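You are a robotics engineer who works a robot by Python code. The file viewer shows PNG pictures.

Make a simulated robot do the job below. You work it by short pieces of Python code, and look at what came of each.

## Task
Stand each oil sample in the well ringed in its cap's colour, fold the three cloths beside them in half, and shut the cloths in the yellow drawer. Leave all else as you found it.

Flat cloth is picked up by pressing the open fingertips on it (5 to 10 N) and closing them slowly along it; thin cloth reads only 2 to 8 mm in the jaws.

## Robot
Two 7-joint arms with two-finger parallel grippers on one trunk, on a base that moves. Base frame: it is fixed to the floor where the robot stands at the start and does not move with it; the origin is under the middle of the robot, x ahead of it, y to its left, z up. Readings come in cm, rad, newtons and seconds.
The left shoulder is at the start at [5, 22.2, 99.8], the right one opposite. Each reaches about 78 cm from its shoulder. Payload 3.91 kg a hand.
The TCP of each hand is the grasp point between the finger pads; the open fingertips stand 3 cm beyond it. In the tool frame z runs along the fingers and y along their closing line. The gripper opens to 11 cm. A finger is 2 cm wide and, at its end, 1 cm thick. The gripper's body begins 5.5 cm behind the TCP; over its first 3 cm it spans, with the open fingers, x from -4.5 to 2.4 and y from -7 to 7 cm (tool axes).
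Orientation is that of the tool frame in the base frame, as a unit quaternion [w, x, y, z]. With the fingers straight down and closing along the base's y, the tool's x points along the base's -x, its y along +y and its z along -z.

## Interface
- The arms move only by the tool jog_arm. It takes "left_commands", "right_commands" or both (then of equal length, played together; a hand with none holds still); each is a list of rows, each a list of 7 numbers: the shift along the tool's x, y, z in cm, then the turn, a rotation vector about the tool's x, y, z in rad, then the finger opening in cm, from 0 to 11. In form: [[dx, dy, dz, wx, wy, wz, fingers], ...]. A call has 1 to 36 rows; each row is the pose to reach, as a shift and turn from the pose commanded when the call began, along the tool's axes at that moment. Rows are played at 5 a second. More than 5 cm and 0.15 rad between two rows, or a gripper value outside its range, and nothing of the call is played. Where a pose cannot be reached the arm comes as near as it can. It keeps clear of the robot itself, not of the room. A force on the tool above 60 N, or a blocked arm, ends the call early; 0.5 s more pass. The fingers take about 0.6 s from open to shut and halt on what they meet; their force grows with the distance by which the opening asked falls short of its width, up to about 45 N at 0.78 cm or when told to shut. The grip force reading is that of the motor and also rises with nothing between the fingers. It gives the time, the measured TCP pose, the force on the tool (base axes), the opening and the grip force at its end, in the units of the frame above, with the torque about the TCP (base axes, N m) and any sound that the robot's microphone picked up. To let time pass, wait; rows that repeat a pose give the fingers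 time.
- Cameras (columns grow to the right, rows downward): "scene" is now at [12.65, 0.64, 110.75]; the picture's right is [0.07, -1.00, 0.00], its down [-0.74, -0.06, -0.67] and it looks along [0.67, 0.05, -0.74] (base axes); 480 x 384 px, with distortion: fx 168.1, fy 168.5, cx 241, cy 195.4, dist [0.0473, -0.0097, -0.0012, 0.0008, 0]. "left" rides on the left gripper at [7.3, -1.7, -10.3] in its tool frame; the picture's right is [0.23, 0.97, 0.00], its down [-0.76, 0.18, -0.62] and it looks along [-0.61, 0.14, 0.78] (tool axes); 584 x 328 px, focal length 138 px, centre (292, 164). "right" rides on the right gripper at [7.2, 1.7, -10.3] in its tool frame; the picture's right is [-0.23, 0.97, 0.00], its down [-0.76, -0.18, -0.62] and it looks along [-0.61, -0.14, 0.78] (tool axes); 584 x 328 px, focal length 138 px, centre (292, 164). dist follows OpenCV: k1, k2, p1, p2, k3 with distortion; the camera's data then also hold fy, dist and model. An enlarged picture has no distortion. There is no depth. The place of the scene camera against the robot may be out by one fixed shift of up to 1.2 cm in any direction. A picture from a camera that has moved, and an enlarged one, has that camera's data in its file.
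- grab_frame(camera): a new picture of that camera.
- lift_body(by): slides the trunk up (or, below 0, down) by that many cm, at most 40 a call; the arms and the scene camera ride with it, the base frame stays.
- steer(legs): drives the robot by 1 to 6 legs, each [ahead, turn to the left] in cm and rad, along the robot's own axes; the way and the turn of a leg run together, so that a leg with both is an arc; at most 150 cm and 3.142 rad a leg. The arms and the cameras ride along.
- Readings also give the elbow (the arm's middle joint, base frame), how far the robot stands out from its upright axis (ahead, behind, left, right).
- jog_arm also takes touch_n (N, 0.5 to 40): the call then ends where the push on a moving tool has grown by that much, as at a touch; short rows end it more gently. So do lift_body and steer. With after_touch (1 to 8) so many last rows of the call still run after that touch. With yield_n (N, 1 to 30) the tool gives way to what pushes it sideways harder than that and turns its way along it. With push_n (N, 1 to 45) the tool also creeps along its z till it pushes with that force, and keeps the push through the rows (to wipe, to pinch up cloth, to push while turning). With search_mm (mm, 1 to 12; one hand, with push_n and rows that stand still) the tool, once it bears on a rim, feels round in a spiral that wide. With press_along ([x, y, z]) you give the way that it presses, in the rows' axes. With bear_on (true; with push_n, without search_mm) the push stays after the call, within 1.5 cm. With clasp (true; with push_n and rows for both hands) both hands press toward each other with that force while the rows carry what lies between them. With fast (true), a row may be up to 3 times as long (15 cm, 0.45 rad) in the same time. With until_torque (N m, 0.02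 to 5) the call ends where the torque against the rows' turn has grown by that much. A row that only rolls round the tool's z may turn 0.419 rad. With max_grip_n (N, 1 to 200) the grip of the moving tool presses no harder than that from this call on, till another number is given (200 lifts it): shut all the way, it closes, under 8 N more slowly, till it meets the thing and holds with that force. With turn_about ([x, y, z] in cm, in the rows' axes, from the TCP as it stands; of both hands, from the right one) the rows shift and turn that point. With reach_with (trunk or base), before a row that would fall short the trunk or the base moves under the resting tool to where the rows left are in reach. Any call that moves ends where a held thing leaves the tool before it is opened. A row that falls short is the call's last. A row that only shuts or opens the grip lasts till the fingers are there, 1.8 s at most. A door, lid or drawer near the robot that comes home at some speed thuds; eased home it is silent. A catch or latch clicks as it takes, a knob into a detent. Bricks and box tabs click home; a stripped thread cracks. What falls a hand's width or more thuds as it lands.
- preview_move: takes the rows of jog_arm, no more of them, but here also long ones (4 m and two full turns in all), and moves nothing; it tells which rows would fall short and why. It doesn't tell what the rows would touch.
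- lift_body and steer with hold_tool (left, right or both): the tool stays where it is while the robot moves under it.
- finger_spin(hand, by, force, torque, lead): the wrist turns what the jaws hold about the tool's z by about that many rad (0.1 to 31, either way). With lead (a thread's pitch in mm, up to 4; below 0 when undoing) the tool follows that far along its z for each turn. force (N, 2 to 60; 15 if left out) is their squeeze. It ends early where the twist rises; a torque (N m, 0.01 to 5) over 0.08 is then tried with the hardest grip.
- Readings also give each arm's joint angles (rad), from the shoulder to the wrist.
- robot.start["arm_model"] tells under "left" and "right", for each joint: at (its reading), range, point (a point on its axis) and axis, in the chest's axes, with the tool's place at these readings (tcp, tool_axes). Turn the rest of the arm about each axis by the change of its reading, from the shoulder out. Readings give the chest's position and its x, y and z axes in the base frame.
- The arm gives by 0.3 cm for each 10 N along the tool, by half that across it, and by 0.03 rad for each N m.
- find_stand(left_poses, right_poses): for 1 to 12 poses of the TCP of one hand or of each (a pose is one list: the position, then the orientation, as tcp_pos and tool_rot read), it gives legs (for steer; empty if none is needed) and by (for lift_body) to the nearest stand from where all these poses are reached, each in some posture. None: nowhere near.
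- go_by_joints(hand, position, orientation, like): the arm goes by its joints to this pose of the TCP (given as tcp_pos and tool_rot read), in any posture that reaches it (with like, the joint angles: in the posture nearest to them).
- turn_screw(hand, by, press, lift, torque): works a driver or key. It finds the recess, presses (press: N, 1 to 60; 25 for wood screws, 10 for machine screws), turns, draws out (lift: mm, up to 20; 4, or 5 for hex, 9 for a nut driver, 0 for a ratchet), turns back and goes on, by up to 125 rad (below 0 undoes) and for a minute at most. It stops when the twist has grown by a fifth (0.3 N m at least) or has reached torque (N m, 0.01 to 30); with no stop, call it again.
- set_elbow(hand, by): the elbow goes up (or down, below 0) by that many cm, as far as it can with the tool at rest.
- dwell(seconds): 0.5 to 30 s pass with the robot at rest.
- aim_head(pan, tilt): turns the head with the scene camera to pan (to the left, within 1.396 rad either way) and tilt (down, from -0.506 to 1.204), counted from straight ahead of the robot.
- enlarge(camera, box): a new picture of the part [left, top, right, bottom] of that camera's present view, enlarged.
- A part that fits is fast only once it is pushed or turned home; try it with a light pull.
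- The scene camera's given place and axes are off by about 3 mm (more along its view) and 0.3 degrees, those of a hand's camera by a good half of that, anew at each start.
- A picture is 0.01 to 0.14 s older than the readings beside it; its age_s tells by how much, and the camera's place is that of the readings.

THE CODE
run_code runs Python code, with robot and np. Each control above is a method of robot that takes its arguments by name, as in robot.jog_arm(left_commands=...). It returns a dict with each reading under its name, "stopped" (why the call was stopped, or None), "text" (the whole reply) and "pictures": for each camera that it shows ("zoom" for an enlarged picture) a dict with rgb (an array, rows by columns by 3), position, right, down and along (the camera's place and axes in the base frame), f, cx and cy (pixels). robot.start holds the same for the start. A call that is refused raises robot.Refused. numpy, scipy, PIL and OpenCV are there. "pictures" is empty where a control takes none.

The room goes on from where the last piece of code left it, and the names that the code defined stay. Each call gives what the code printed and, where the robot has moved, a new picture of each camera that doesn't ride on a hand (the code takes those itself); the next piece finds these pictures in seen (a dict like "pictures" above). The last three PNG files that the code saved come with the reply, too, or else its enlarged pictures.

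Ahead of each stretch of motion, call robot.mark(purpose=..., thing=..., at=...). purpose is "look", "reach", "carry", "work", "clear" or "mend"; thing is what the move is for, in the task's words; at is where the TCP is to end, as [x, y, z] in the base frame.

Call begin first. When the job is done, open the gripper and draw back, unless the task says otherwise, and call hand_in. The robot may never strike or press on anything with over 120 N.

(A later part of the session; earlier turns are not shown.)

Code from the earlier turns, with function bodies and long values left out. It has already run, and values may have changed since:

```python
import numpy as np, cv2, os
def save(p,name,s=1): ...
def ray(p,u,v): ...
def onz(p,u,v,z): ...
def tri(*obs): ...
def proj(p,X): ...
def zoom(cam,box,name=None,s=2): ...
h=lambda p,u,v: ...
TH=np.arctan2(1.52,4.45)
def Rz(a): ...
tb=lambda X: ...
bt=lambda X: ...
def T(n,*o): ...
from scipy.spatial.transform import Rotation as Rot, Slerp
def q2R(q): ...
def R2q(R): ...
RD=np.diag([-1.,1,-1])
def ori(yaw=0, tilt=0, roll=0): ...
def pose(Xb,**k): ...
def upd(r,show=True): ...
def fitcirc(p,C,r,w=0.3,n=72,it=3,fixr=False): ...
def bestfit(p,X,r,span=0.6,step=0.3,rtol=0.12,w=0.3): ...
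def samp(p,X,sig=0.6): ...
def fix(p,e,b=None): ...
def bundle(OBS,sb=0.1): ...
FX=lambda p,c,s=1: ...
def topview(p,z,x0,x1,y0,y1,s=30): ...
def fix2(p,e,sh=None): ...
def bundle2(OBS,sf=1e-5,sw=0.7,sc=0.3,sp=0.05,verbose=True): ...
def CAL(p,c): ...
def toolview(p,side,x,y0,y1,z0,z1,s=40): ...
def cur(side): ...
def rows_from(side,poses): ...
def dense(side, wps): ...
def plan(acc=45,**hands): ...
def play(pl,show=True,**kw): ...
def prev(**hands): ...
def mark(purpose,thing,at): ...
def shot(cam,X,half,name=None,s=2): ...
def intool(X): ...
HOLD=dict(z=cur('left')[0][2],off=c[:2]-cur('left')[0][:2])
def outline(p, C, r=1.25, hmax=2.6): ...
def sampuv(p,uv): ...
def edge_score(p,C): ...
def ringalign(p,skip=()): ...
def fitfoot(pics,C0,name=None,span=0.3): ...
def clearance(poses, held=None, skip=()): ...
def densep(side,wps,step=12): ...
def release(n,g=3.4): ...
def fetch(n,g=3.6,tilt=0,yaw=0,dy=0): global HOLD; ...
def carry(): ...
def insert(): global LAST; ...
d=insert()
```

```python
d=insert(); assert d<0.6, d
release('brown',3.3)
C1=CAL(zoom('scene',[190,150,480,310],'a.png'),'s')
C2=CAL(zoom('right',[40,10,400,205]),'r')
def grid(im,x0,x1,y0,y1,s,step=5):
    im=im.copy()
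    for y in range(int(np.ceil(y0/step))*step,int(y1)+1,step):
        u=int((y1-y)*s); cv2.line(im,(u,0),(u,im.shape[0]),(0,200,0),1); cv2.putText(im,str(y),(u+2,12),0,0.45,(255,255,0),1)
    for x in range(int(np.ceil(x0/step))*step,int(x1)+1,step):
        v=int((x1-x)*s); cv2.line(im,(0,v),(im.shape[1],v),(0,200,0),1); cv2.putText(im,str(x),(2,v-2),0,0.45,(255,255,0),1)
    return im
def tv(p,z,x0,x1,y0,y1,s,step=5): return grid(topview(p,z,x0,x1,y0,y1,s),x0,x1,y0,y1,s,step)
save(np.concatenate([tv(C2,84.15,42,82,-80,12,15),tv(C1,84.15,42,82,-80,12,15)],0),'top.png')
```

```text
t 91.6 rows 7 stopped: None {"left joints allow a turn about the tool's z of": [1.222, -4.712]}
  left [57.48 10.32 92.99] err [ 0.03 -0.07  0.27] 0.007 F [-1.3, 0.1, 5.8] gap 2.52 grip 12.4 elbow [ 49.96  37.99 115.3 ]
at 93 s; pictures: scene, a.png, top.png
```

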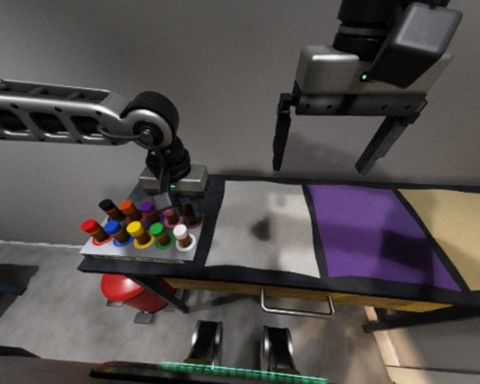

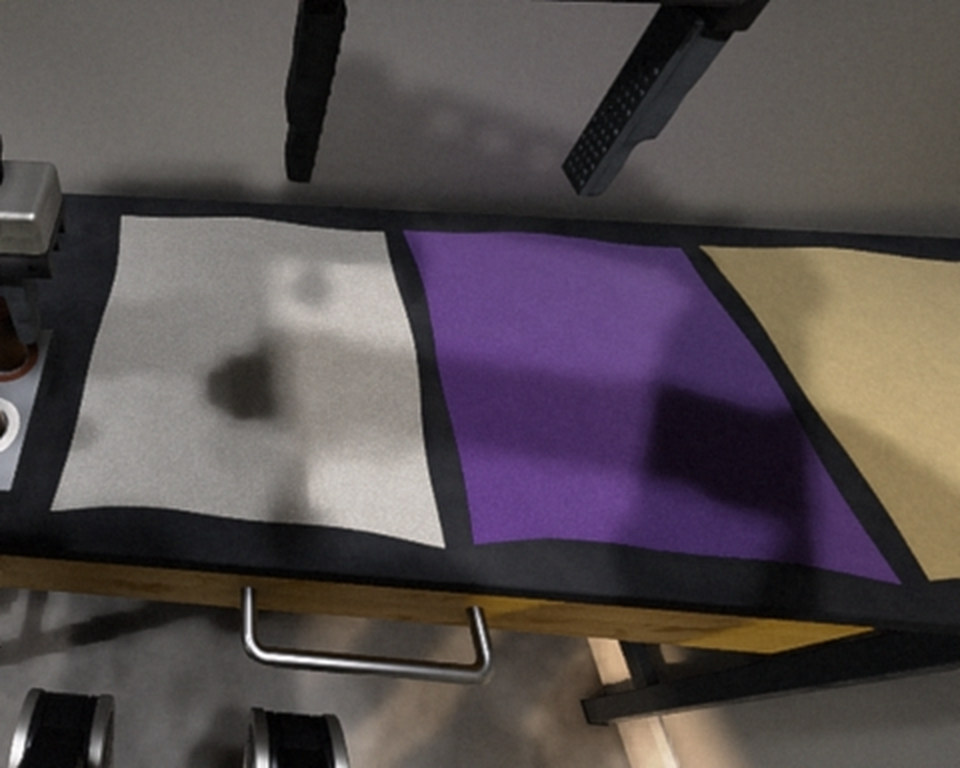

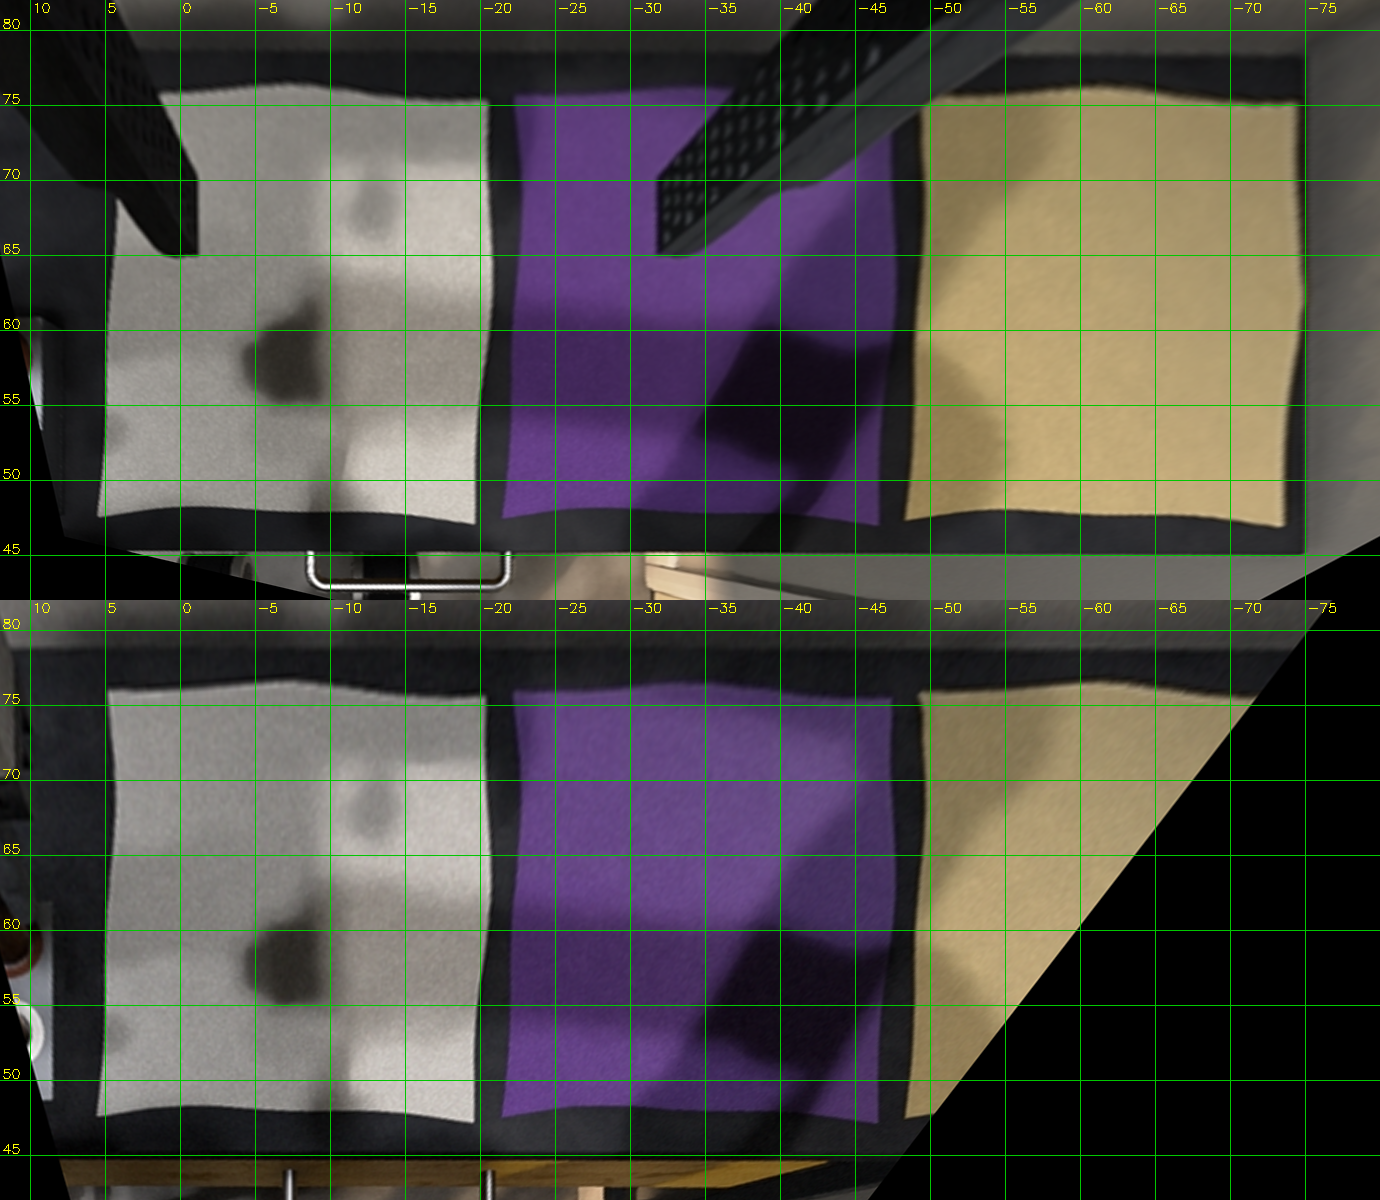

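```python
def Rx(a): return Rot.from_rotvec([a,0,0]).as_matrix()
def Ry(a): return Rot.from_rotvec([0,a,0]).as_matrix()
def cori(side,lean=0,tilt=0,yaw=0):
    # closing along the bench's depth, camera toward the other hand; lean>0: wrist outward; tilt>0: fingers point away from the robot
    s=1 if side=='left' else -1
    return Rz(TH+yaw)@Ry(-tilt)@Rx(-s*lean)@Rz(s*np.pi/2)@RD
def tcp_of(tip,Rm): return np.array(tip,float)-3*(Rz(-TH)@Rm)[:,2]
def tip_of(side):
    p,Rm=cur(side); return p+3*(Rz(-TH)@Rm)[:,2]
print((Rz(-TH)@cori('left',0.3)),(Rz(-TH)@cori('right',0.3,0.3)))
def both(yl,yr,ll,lr,seq):
    L=[];R_=[]
    for x,z,tilt,g in seq:
        a=cori('left',ll,tilt);b=cori('right',lr,tilt)
        L.append((tcp_of([x,yl,z],a),a,g));R_.append((tcp_of([x,yr,z],b),b,g))
    return dict(left=L,right=R_)
seq=[(61.9,96,0,5),(61.9,84.3,0,5),(61.9,99,0,0),(62,96,0,0),(55,90,0.2,0),(50,86,0.35,0),(47,87,0.35,2),(47,95,0.2,4)]
for yl,yr,ll,lr in [(1.5,-17,0.05,0.35),(1.5,-17,0.0,0.2),(-25.5,-43.5,0.35,0.1)]:
    b=both(yl,yr,ll,lr,seq)
    b['left'].insert(0,(np.array([57.5,10.3,100]),ori(),3.3)); b['right'].insert(0,(*cur('right'),11))
    prev(**b)
```

```text
[[-0.   -1.   -0.  ]
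 [-0.96  0.   -0.3 ]
 [ 0.3  -0.   -0.96]] [[-0.09  0.96  0.28]
 [ 0.96  0.    0.3 ]
 [ 0.28  0.3  -0.91]]
left hand would fall short: row 8, 9 (row 8: joint 4 at its end (1 is at the shoulder); short by 2.6 cm and 0.0 rad; another posture of the arm reaches the last pose; with reach_with the robot looks for a place from which the rows are in reach)
right hand would fall short: row 7, 8, 9 (row 7: joint 4 at its end (1 is at the shoulder); short by 5.6 cm and 0.14 rad; the last pose is in reach with the trunk moved by -15.0 cm; with reach_with the robot looks for a place from which the rows are in reach)
left hand would fall short: row 8, 9 (row 8: joint 4 at its end (1 is at the shoulder); short by 1.2 cm and 0.0 rad; another posture of the arm reaches the last pose; with reach_with the robot looks for a place from which the rows are in reach)
right hand would fall short: row 7, 8, 9 (row 7: joint 4 at its end (1 is at the shoulder); short by 5.5 cm and 0.14 rad; the last pose is in reach with the trunk moved by -15.0 cm; with reach_with the robot looks for a place from which the rows are in reach)
every row is in reach
at 93 s; pictures: scene
```

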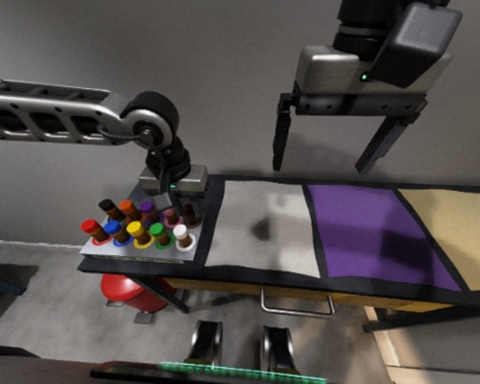

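```python
for yl,yr,ll,lr,xe,te in [(1.5,-17,0.05,0.25,52,0.2),(1.5,-17,0.05,0.25,51,0.1),(1.5,-17,0.05,0.25,54,0.3)]:
    seq=[(61.9,96,0,5),(61.9,84.3,0,5),(61.9,99,0,0),(64,96,0,0),(57,90,te/2,0),(xe,85.5,te,0),(xe-2.5,87,te,2),(xe-2.5,95,0,4)]
    b=both(yl,yr,ll,lr,seq)
    b['left'].insert(0,(np.array([57.5,10.3,100]),ori(),3.3)); b['right'].insert(0,(*cur('right'),11))
    prev(**b)
```

```text
right hand would fall short: row 7, 8, 9 (row 7: joint 4 at its end (1 is at the shoulder); short by 1.1 cm and 0.017 rad; another posture of the arm reaches the last pose; with reach_with the robot looks for a place from which the rows are in reach)
right hand would fall short: row 8, 9 (row 8: joint 4 at its end (1 is at the shoulder); short by 2.9 cm and 0.0 rad; the last pose is in reach with the trunk moved by -5.0 cm; with reach_with the robot looks for a place from which the rows are in reach)
right hand would fall short: row 7, 8, 9 (row 7: joint 4 at its end (1 is at the shoulder); short by 1.0 cm and 0.035 rad; another posture of the arm reaches the last pose; with reach_with the robot looks for a place from which the rows are in reach)
at 93 s; pictures: scene
```

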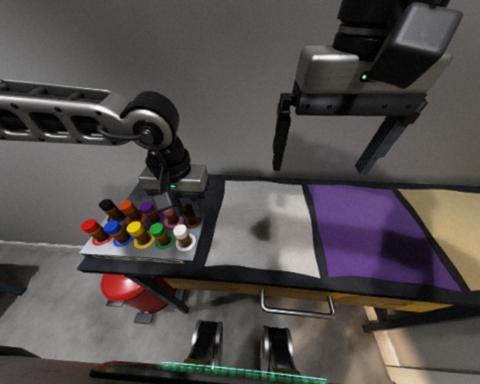

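```python
LL,LR=0.33,0.05
a=cori('left',LL); b=cori('right',LR)
TL=np.array([61.9,-25.7,84.15+0.9*np.sin(LL)]); TR=np.array([61.6,-44.0,84.15+0.9*np.sin(LR)])
pL,RL=cur('left'); pR,RR=cur('right')
def slerp(A,B,t): return Slerp([0,1],Rot.from_matrix([A,B]))(t).as_matrix()
wl=[([pL[0],pL[1],100],None,None,3,16),(tcp_of(TL+[0,0,7],a),a,5.0,4,22),(tcp_of(TL+[0,0,0.5],a),None,None,0,10)]
wr=[(pR+[1,-6,-2],slerp(RR,b,0.15),10,3,16),(tcp_of(TR+[0,0,7],b),b,5.0,4,22),(tcp_of(TR+[0,0,0.5],b),None,None,0,10)]
pl=plan(left=wl,right=wr)
print(clearance(densep('left',wl),skip=('brown',)), len(pl['left']))
r=prev(**pl)
if 'every row is in reach' in r['text']:
    mark('reach','purple cloth',tcp_of(TL,a))
    r=play(pl,max_grip_n=200)
    shot('left',TL,7,'a.png'); shot('right',TR,7,'b.png'); shot('scene',[60,-35,88],18,'c.png')
```

```text
0.6110586706809431 20
every row is in reach
t 97.0 rows 20 stopped: None {"left joints allow a turn about the tool's z of": [2.793, -3.316], "right joints allow a turn about the tool's z of": [4.014, -1.745]}
  left [ 61.83 -24.7   87.66] err [-0.07  0.02 -0.12] 0.007 F [-0.2, 0.5, -0.1] gap 5.01 grip 0.1 elbow [ 55.98   9.2  111.7 ]
  right [ 61.59 -44.14  87.62] err [-0.01  0.01 -0.07] 0.003 F [0.3, -2.1, 0.0] gap 5.1 grip 0.0 elbow [ 35.01 -54.97 111.6 ]
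at 97 s; pictures: scene, a.png, b.png, c.png
```

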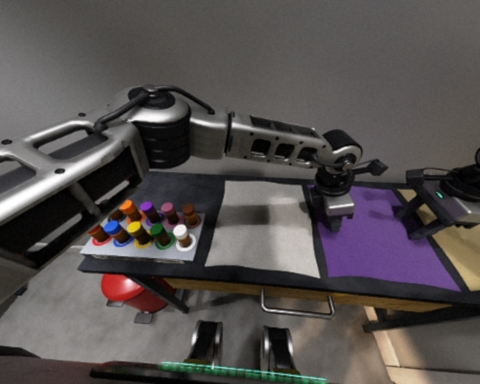

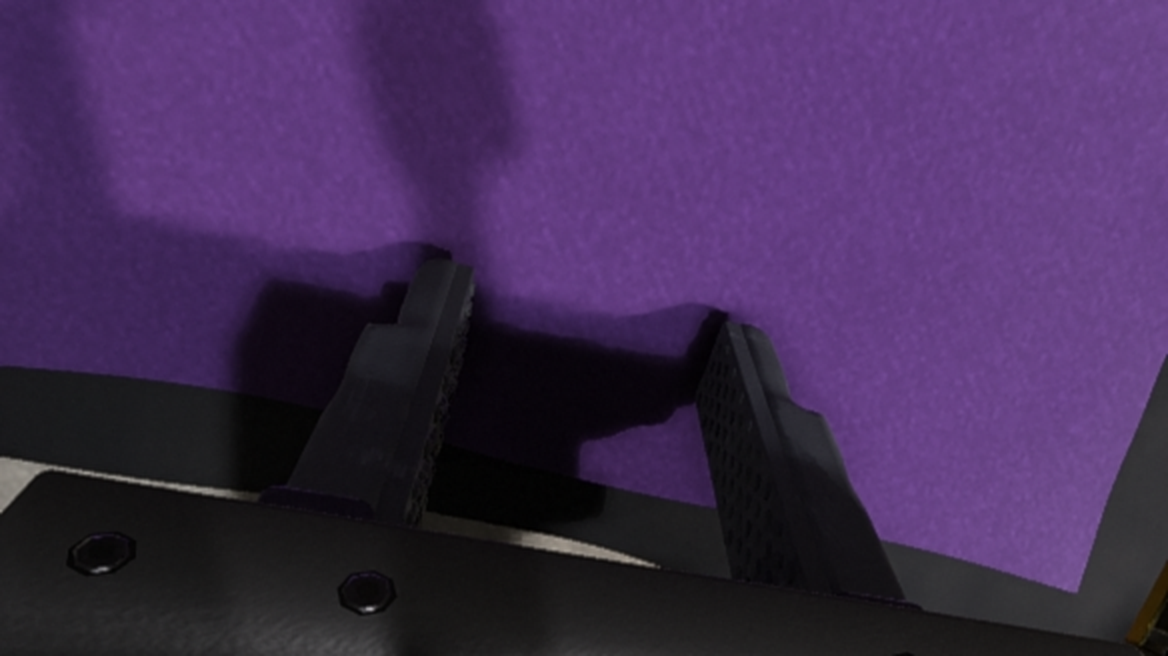

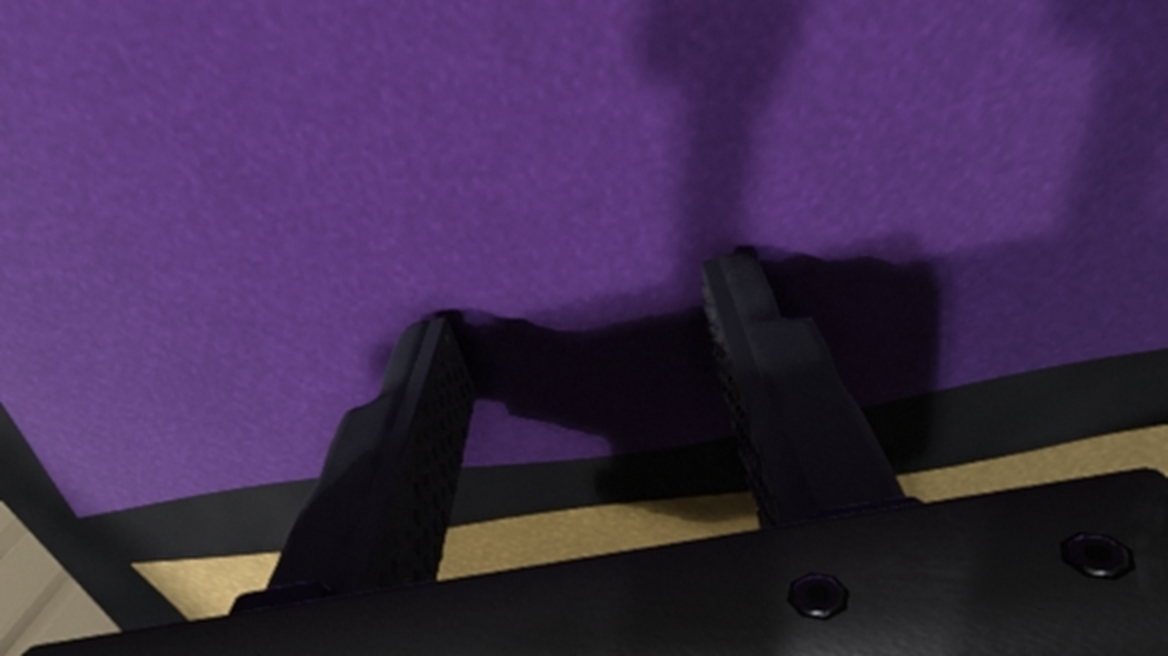

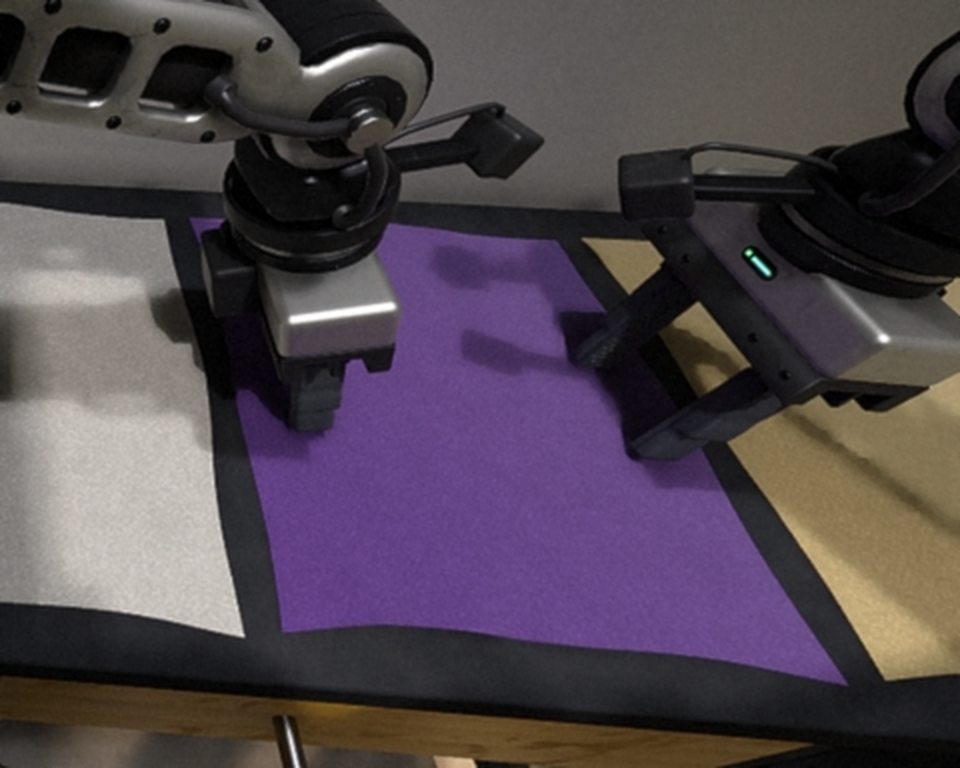

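```python
def pinch(g0=5.0,push=7,sides=('left','right'),shift=None):
    gs=[g0]*4+list(np.linspace(g0,0,11)[1:])+[0]
    pl={}
    for s in sides:
        p,Rm=cur(s); pl[s]=[(p+(0 if shift is None else np.array(shift)*(g0-g)/g0),Rm,g) for g in gs]
    return play(pl,push_n=push)
mark('work','purple cloth',tcp_of(TL,a))
r=pinch()
print(tip_of('left'),tip_of('right'))
shot('left',TL,7,'a.png'); shot('right',TR,7,'b.png'); shot('scene',[60,-35,88],18,'c.png')
```

```text
t 106.9 rows 15 stopped: None {'left_mean force': [1.69, 1.05, 6.74], 'right_mean force': [-1.34, -2.77, 6.51], "left joints allow a turn about the tool's z of": [2.793, -3.316], "right joints allow a turn about the tool's z of": [4.014, -1.745]}
  left [ 61.98 -24.98  87.34] err [ 0.15 -0.27 -0.32] 0.009 F [2.7, 0.4, 6.6] gap 0.68 grip 11.3 elbow [ 55.88   8.92 111.3 ]
  right [ 61.56 -44.03  87.2 ] err [-0.03  0.1  -0.42] 0.003 F [-1.8, -4.0, 8.4] gap 0.18 grip 44.9 elbow [ 35.04 -54.87 111.5 ]
[ 61.98 -25.99  84.52] [ 61.56 -43.89  84.2 ]
at 107 s; pictures: scene, a.png, b.png, c.png
```

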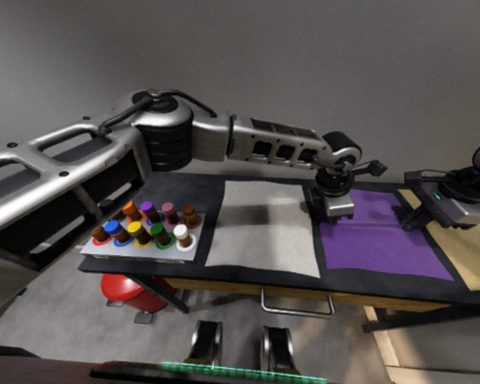

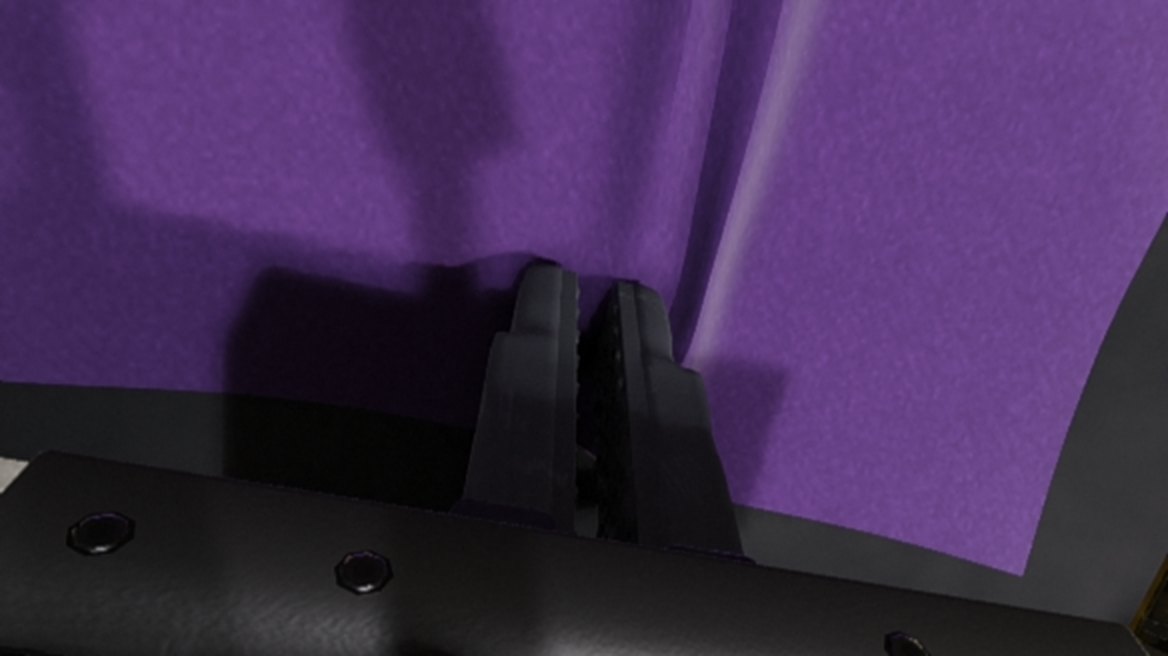

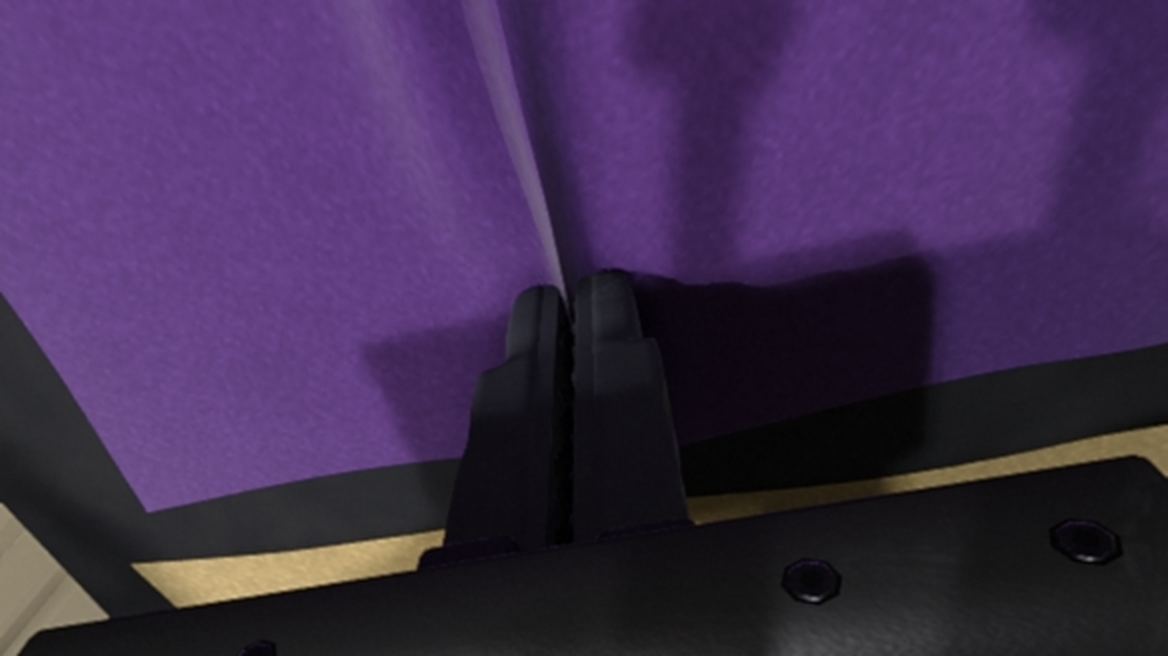

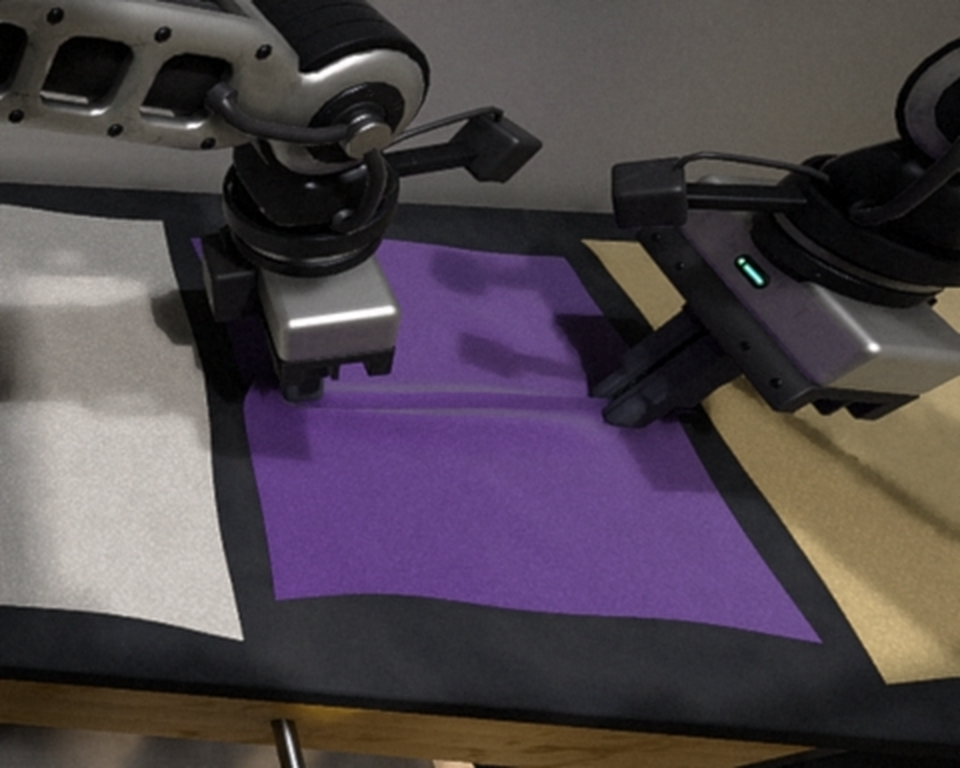

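```python
r=robot.jog_arm(left_commands=[[0,0,0,0,0,0,0]],max_grip_n=200); upd(r); print(r['text'][-400:])
pl_=shot('left',TL+[0,0,1],4,'a.png'); shot('scene',[61,-28,86],7,'c.png')
```

```text
t 107.2 stopped: None
left bench [ 61.98 -24.98  87.34] F [2.4, 0.7, 7.6] gap 0.68 grip 11.5 elbow [ 55.88   8.92 111.3 ] q [ 1.56 -0.26 -1.81  1.17 -1.43  1.01 -0.17]
right bench [ 61.56 -44.03  87.2 ] F [-1.9, -3.8, 7.7] gap 0.18 grip 44.7 elbow [ 35.04 -54.87 111.5 ] q [ 1.52  1.4  -1.72  1.81 -1.58  1.37 -1.15]
left_mean force [2.46, 0.75, 7.42]
right_mean force [-1.73, -3.78, 7.74]
left joints allow a turn about the tool's z of [2.793, -3.316]
 -1.58, 1.368, -1.152]
right_elbow: [50.9, -40.6, 111.5]
left joints allow a turn about the tool's z of: [2.793, -3.316]
trunk travel left (down, up): [-36.2, 12.0]
robot x, y, heading: [22.71, 3.72, 0.333]
stands out: [45.0, 29.0, 29.0, 57.0]
chest position: [22.62, 3.8, 112.08]
chest axes: [[0.9453, 0.3263, 0.001], [-0.3263, 0.9453, -0.0007], [-0.0012, 0.0003, 1.0]]
head pan, tilt: [0.073, 0.84]
at 107 s; pictures: scene, a.png, c.png
```

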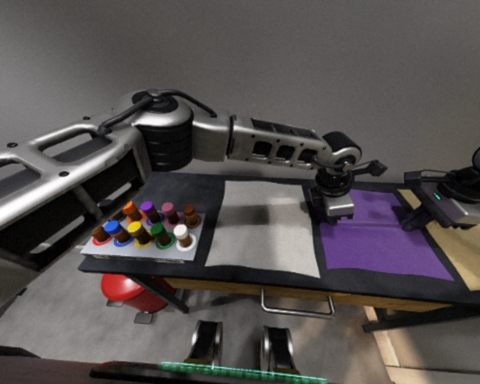

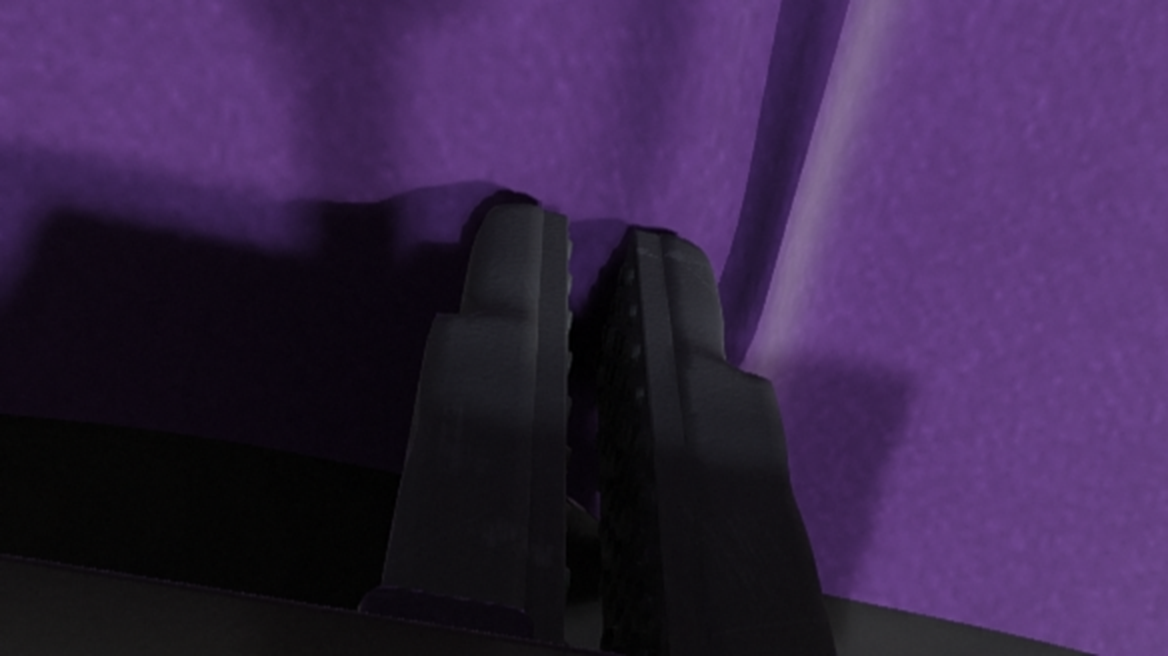

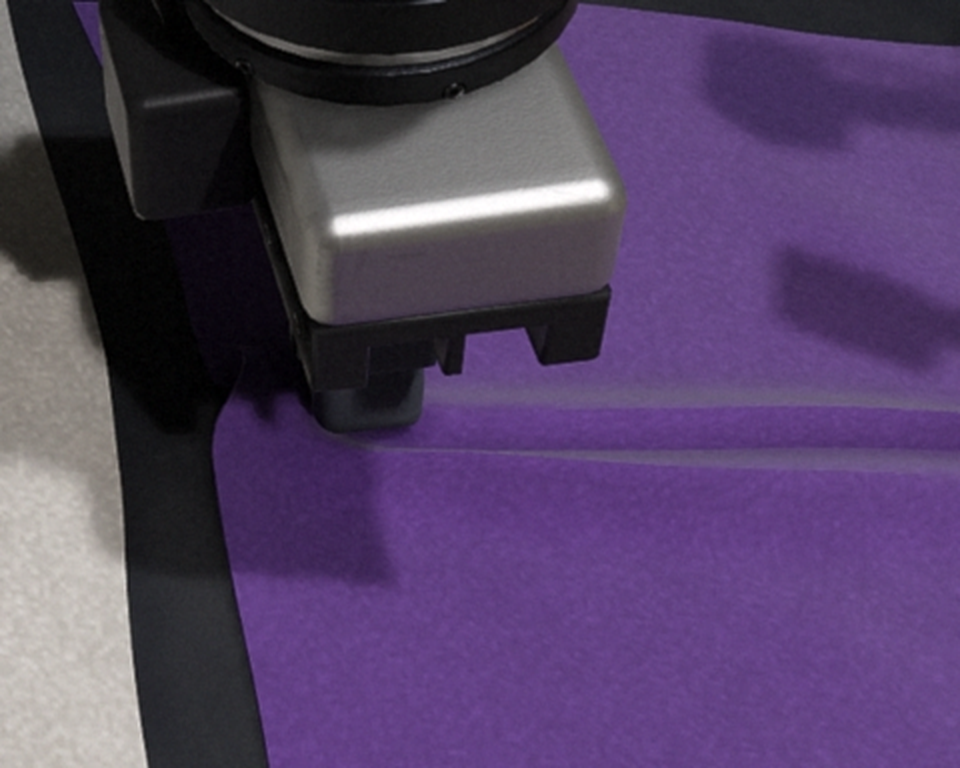

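```python
r=robot.jog_arm(left_commands=[[0,0,-0.06,0,0,0,0]]*4,max_grip_n=200); upd(r); print(r['text'][-300:])
pl_=shot('left',TL+[0,0,1],4,'a.png')
```

```text
t 108.1 stopped: None
left bench [ 61.98 -24.98  87.35] F [2.6, 0.4, 5.7] gap 0.68 grip 11.4 elbow [ 55.88   8.92 111.3 ] q [ 1.56 -0.26 -1.81  1.17 -1.43  1.01 -0.17]
right bench [ 61.56 -44.03  87.2 ] F [-1.8, -3.6, 7.9] gap 0.18 grip 44.6 elbow [ 35.04 -54.87 111.5 ] q [ 1.52  1.4  -1.72  1.81 -1.58  1.37 -1.15]
left_mean force [2.62, 0.37, 5.95]
right_mean force [-1.93, -3.86, 8.01]
left joints allow a turn about the tool's z of [2.793, -3.316]
of: [2.793, -3.316]
trunk travel left (down, up): [-36.2, 12.0]
robot x, y, heading: [22.71, 3.72, 0.333]
stands out: [45.0, 29.0, 29.0, 57.0]
chest position: [22.63, 3.8, 112.07]
chest axes: [[0.9453, 0.3263, 0.0009], [-0.3263, 0.9453, -0.0006], [-0.0011, 0.0003, 1.0]]
head pan, tilt: [0.073, 0.84]
at 108 s; pictures: scene, a.png
```

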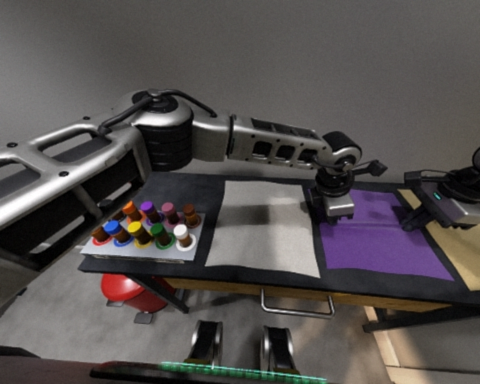

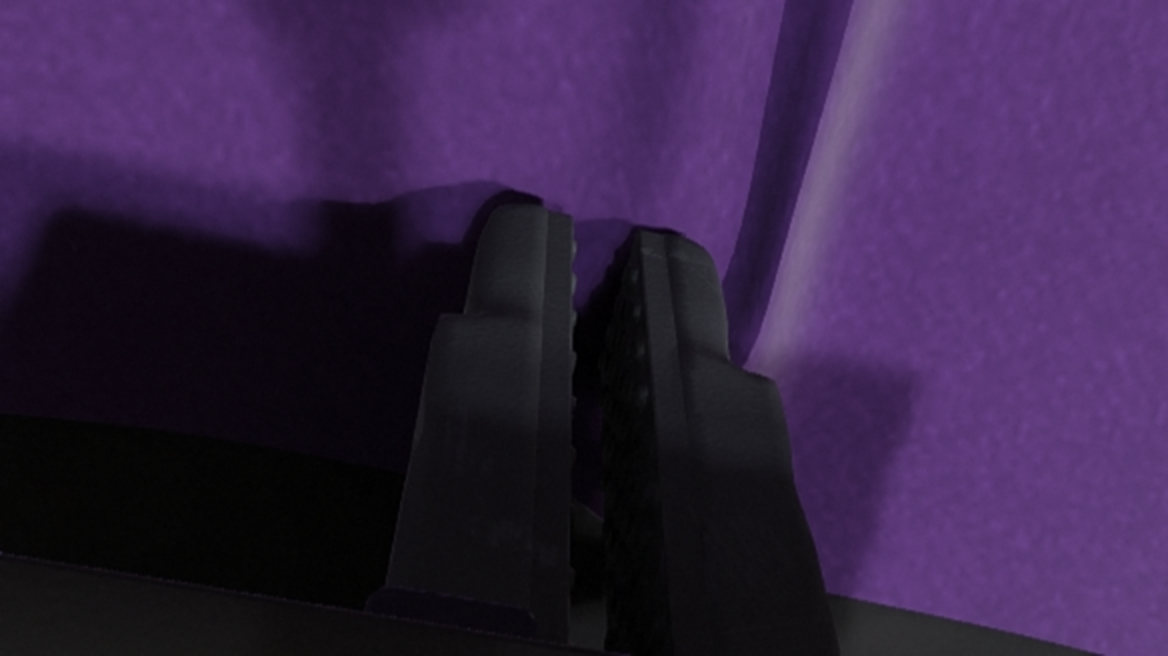

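```python
def avgshot(cam,box,name,n=1,gam=0.5,s=2):
    ps=[zoom(cam,box) for _ in range(n)]; im=np.mean([p['rgb'].astype(float) for p in ps],0)
    save((255*(im/255)**gam).astype(np.uint8),name,s); return CAL(ps[0],cam[0])
q=avgshot('left',[235,60,375,190],'a.png')
q2=avgshot('scene',[310,190,440,260],'b.png',gam=0.6)
q3=CAL(zoom('scene',[290,160,480,300]),'s')
save(tv(q3,84.2,44,80,-52,-18,28,2),'top.png')
```

```text
at 108 s; pictures: a.png, b.png, top.png
```

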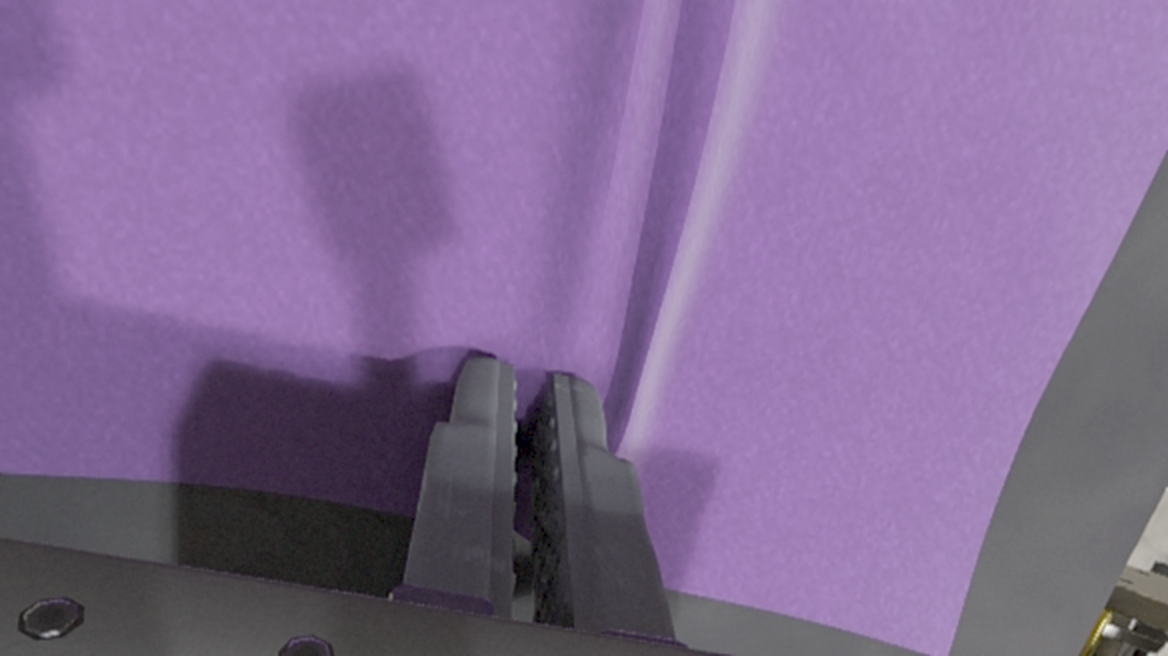

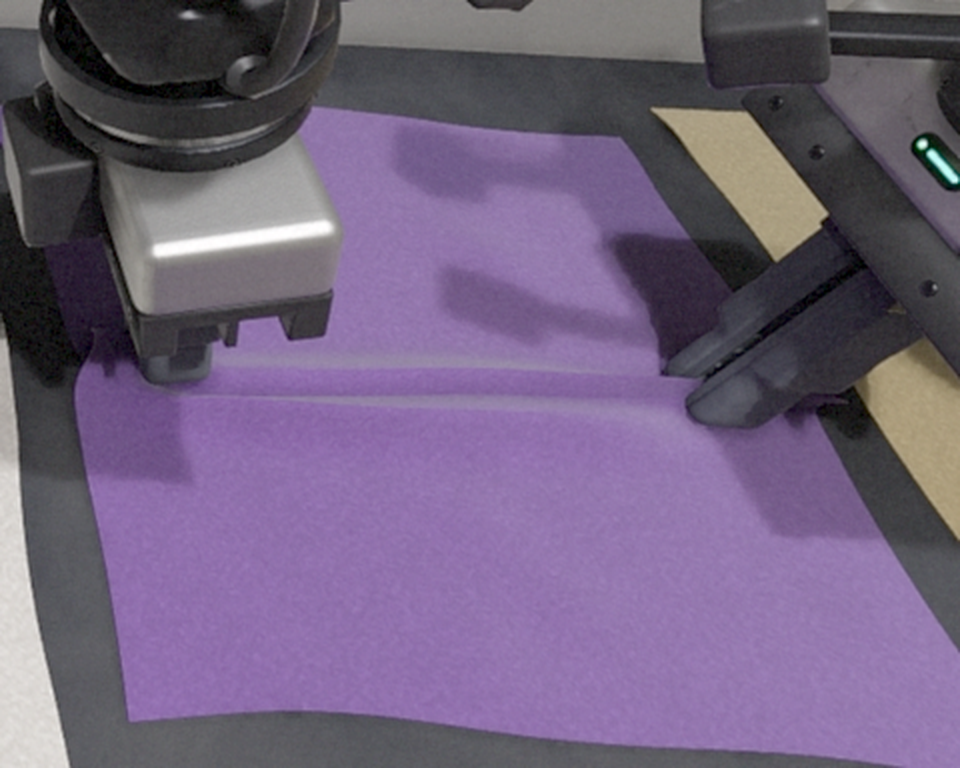

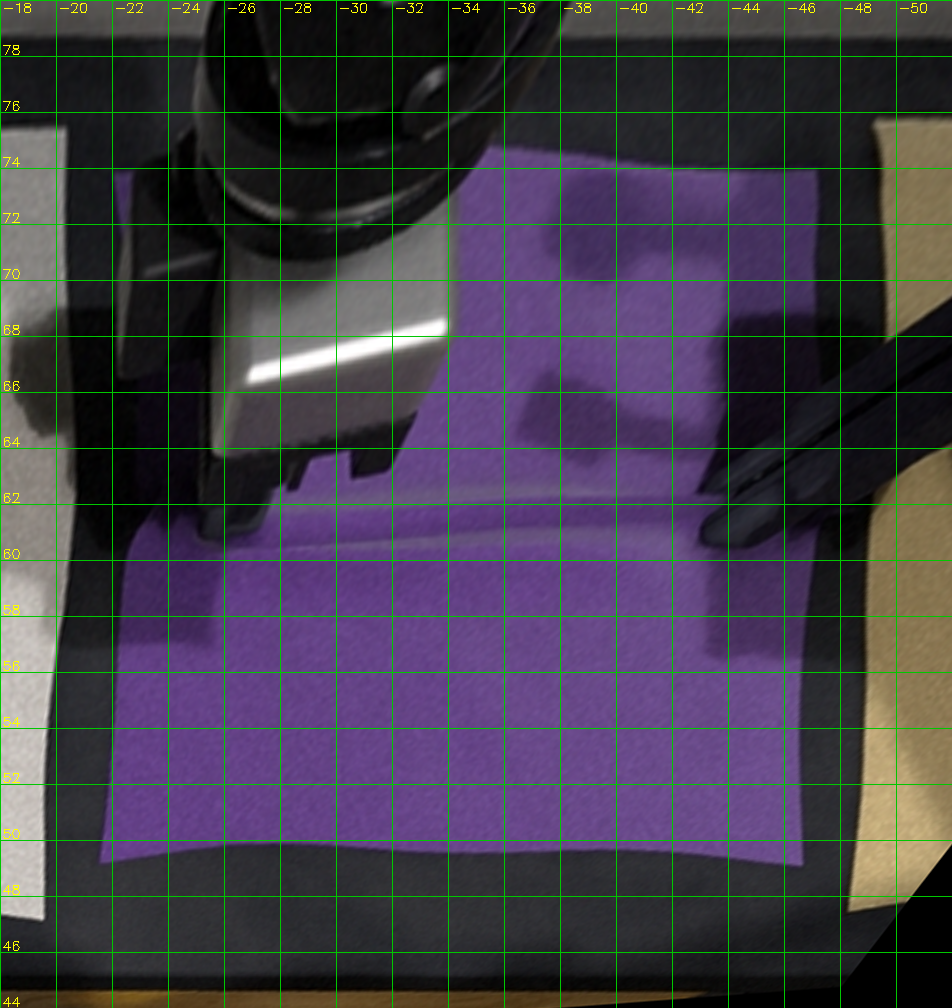

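```python
mark('mend','purple cloth',cur('left')[0])
r=robot.jog_arm(left_commands=[[0,0,0,0,0,0,1.0],[0,0,0,0,0,0,0]],max_grip_n=200); upd(r)
q=avgshot('left',[235,60,375,190],'a.png')
q2=avgshot('scene',[310,190,440,260],'b.png',gam=0.6)
```

```text
t 115.0 stopped: None
left bench [ 61.95 -25.07  87.64] F [0.0, 0.2, -0.5] gap 0.18 grip 5.6 elbow [ 55.95   9.1  111.5 ] q [ 1.57 -0.26 -1.81  1.18 -1.43  1.   -0.16]
right bench [ 61.56 -44.03  87.2 ] F [-2.4, -3.9, 8.5] gap 0.18 grip 45.7 elbow [ 35.04 -54.87 111.5 ] q [ 1.53  1.4  -1.72  1.81 -1.58  1.37 -1.15]
left_mean force [0.1, 0.14, -0.53]
right_mean force [-2.38, -3.98, 8.32]
left joints allow a turn about the tool's z of [2.793, -3.316]
at 115 s; pictures: scene, a.png, b.png
```

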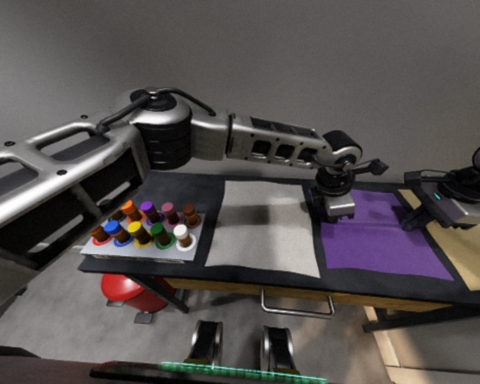

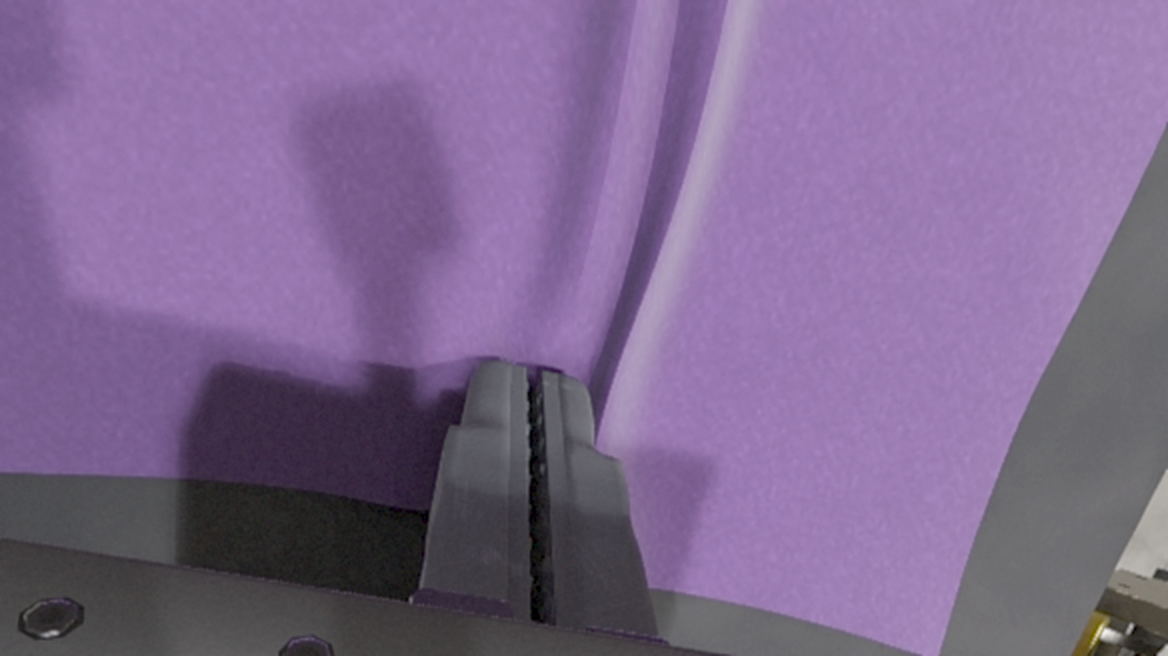

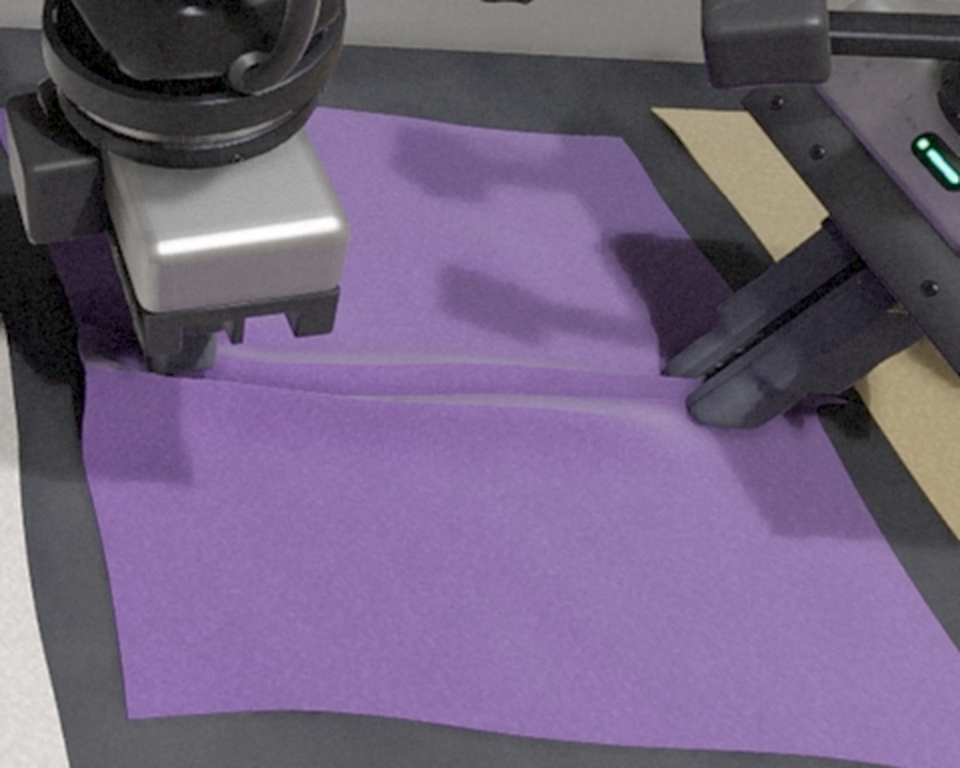

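```python
print(r['text'])
q=avgshot('left',[265,100,335,170],'a.png',gam=0.45)
q=avgshot('right',[250,90,335,170],'b.png',gam=0.45)
q2=avgshot('scene',[305,195,375,250],'c.png',gam=0.6)
```

```text
t: 115.0
left_tcp_pos: [66.73, -3.7, 87.64]
left_tool_rot: [0.1, 0.801, -0.573, 0.144]
left_wrist_force: [0.0, 0.2, -0.5]
left_mean force: [0.1, 0.14, -0.53]
left_moment: [0.15, 0.08, -0.02]
left_finger_gap: 0.18
left_gripper_force: 5.6
left_joint angles: [1.567, -0.258, -1.806, 1.182, -1.431, 1.002, -0.162]
left_elbow: [50.0, 26.7, 111.5]
right_tcp_pos: [72.49, -21.77, 87.2]
right_tool_rot: [-0.02, 0.582, 0.813, 0.014]
right_wrist_force: [-2.4, -3.9, 8.5]
right_mean force: [-2.38, -3.98, 8.32]
right_moment: [0.29, -0.3, 0.08]
right_finger_gap: 0.18
right_gripper_force: 45.7
right_joint angles: [1.527, 1.395, -1.717, 1.813, -1.58, 1.368, -1.152]
right_elbow: [50.9, -40.6, 111.5]
left joints allow a turn about the tool's z of: [2.793, -3.316]
trunk travel left (down, up): [-36.3, 12.0]
robot x, y, heading: [22.71, 3.72, 0.333]
stands out: [45.0, 29.0, 29.0, 57.0]
chest position: [22.65, 3.79, 112.08]
chest axes: [[0.9453, 0.3263, 0.0007], [-0.3263, 0.9453, -0.0005], [-0.0008, 0.0003, 1.0]]
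head pan, tilt: [0.073, 0.84]
at 115 s; pictures: a.png, b.png, c.png
```

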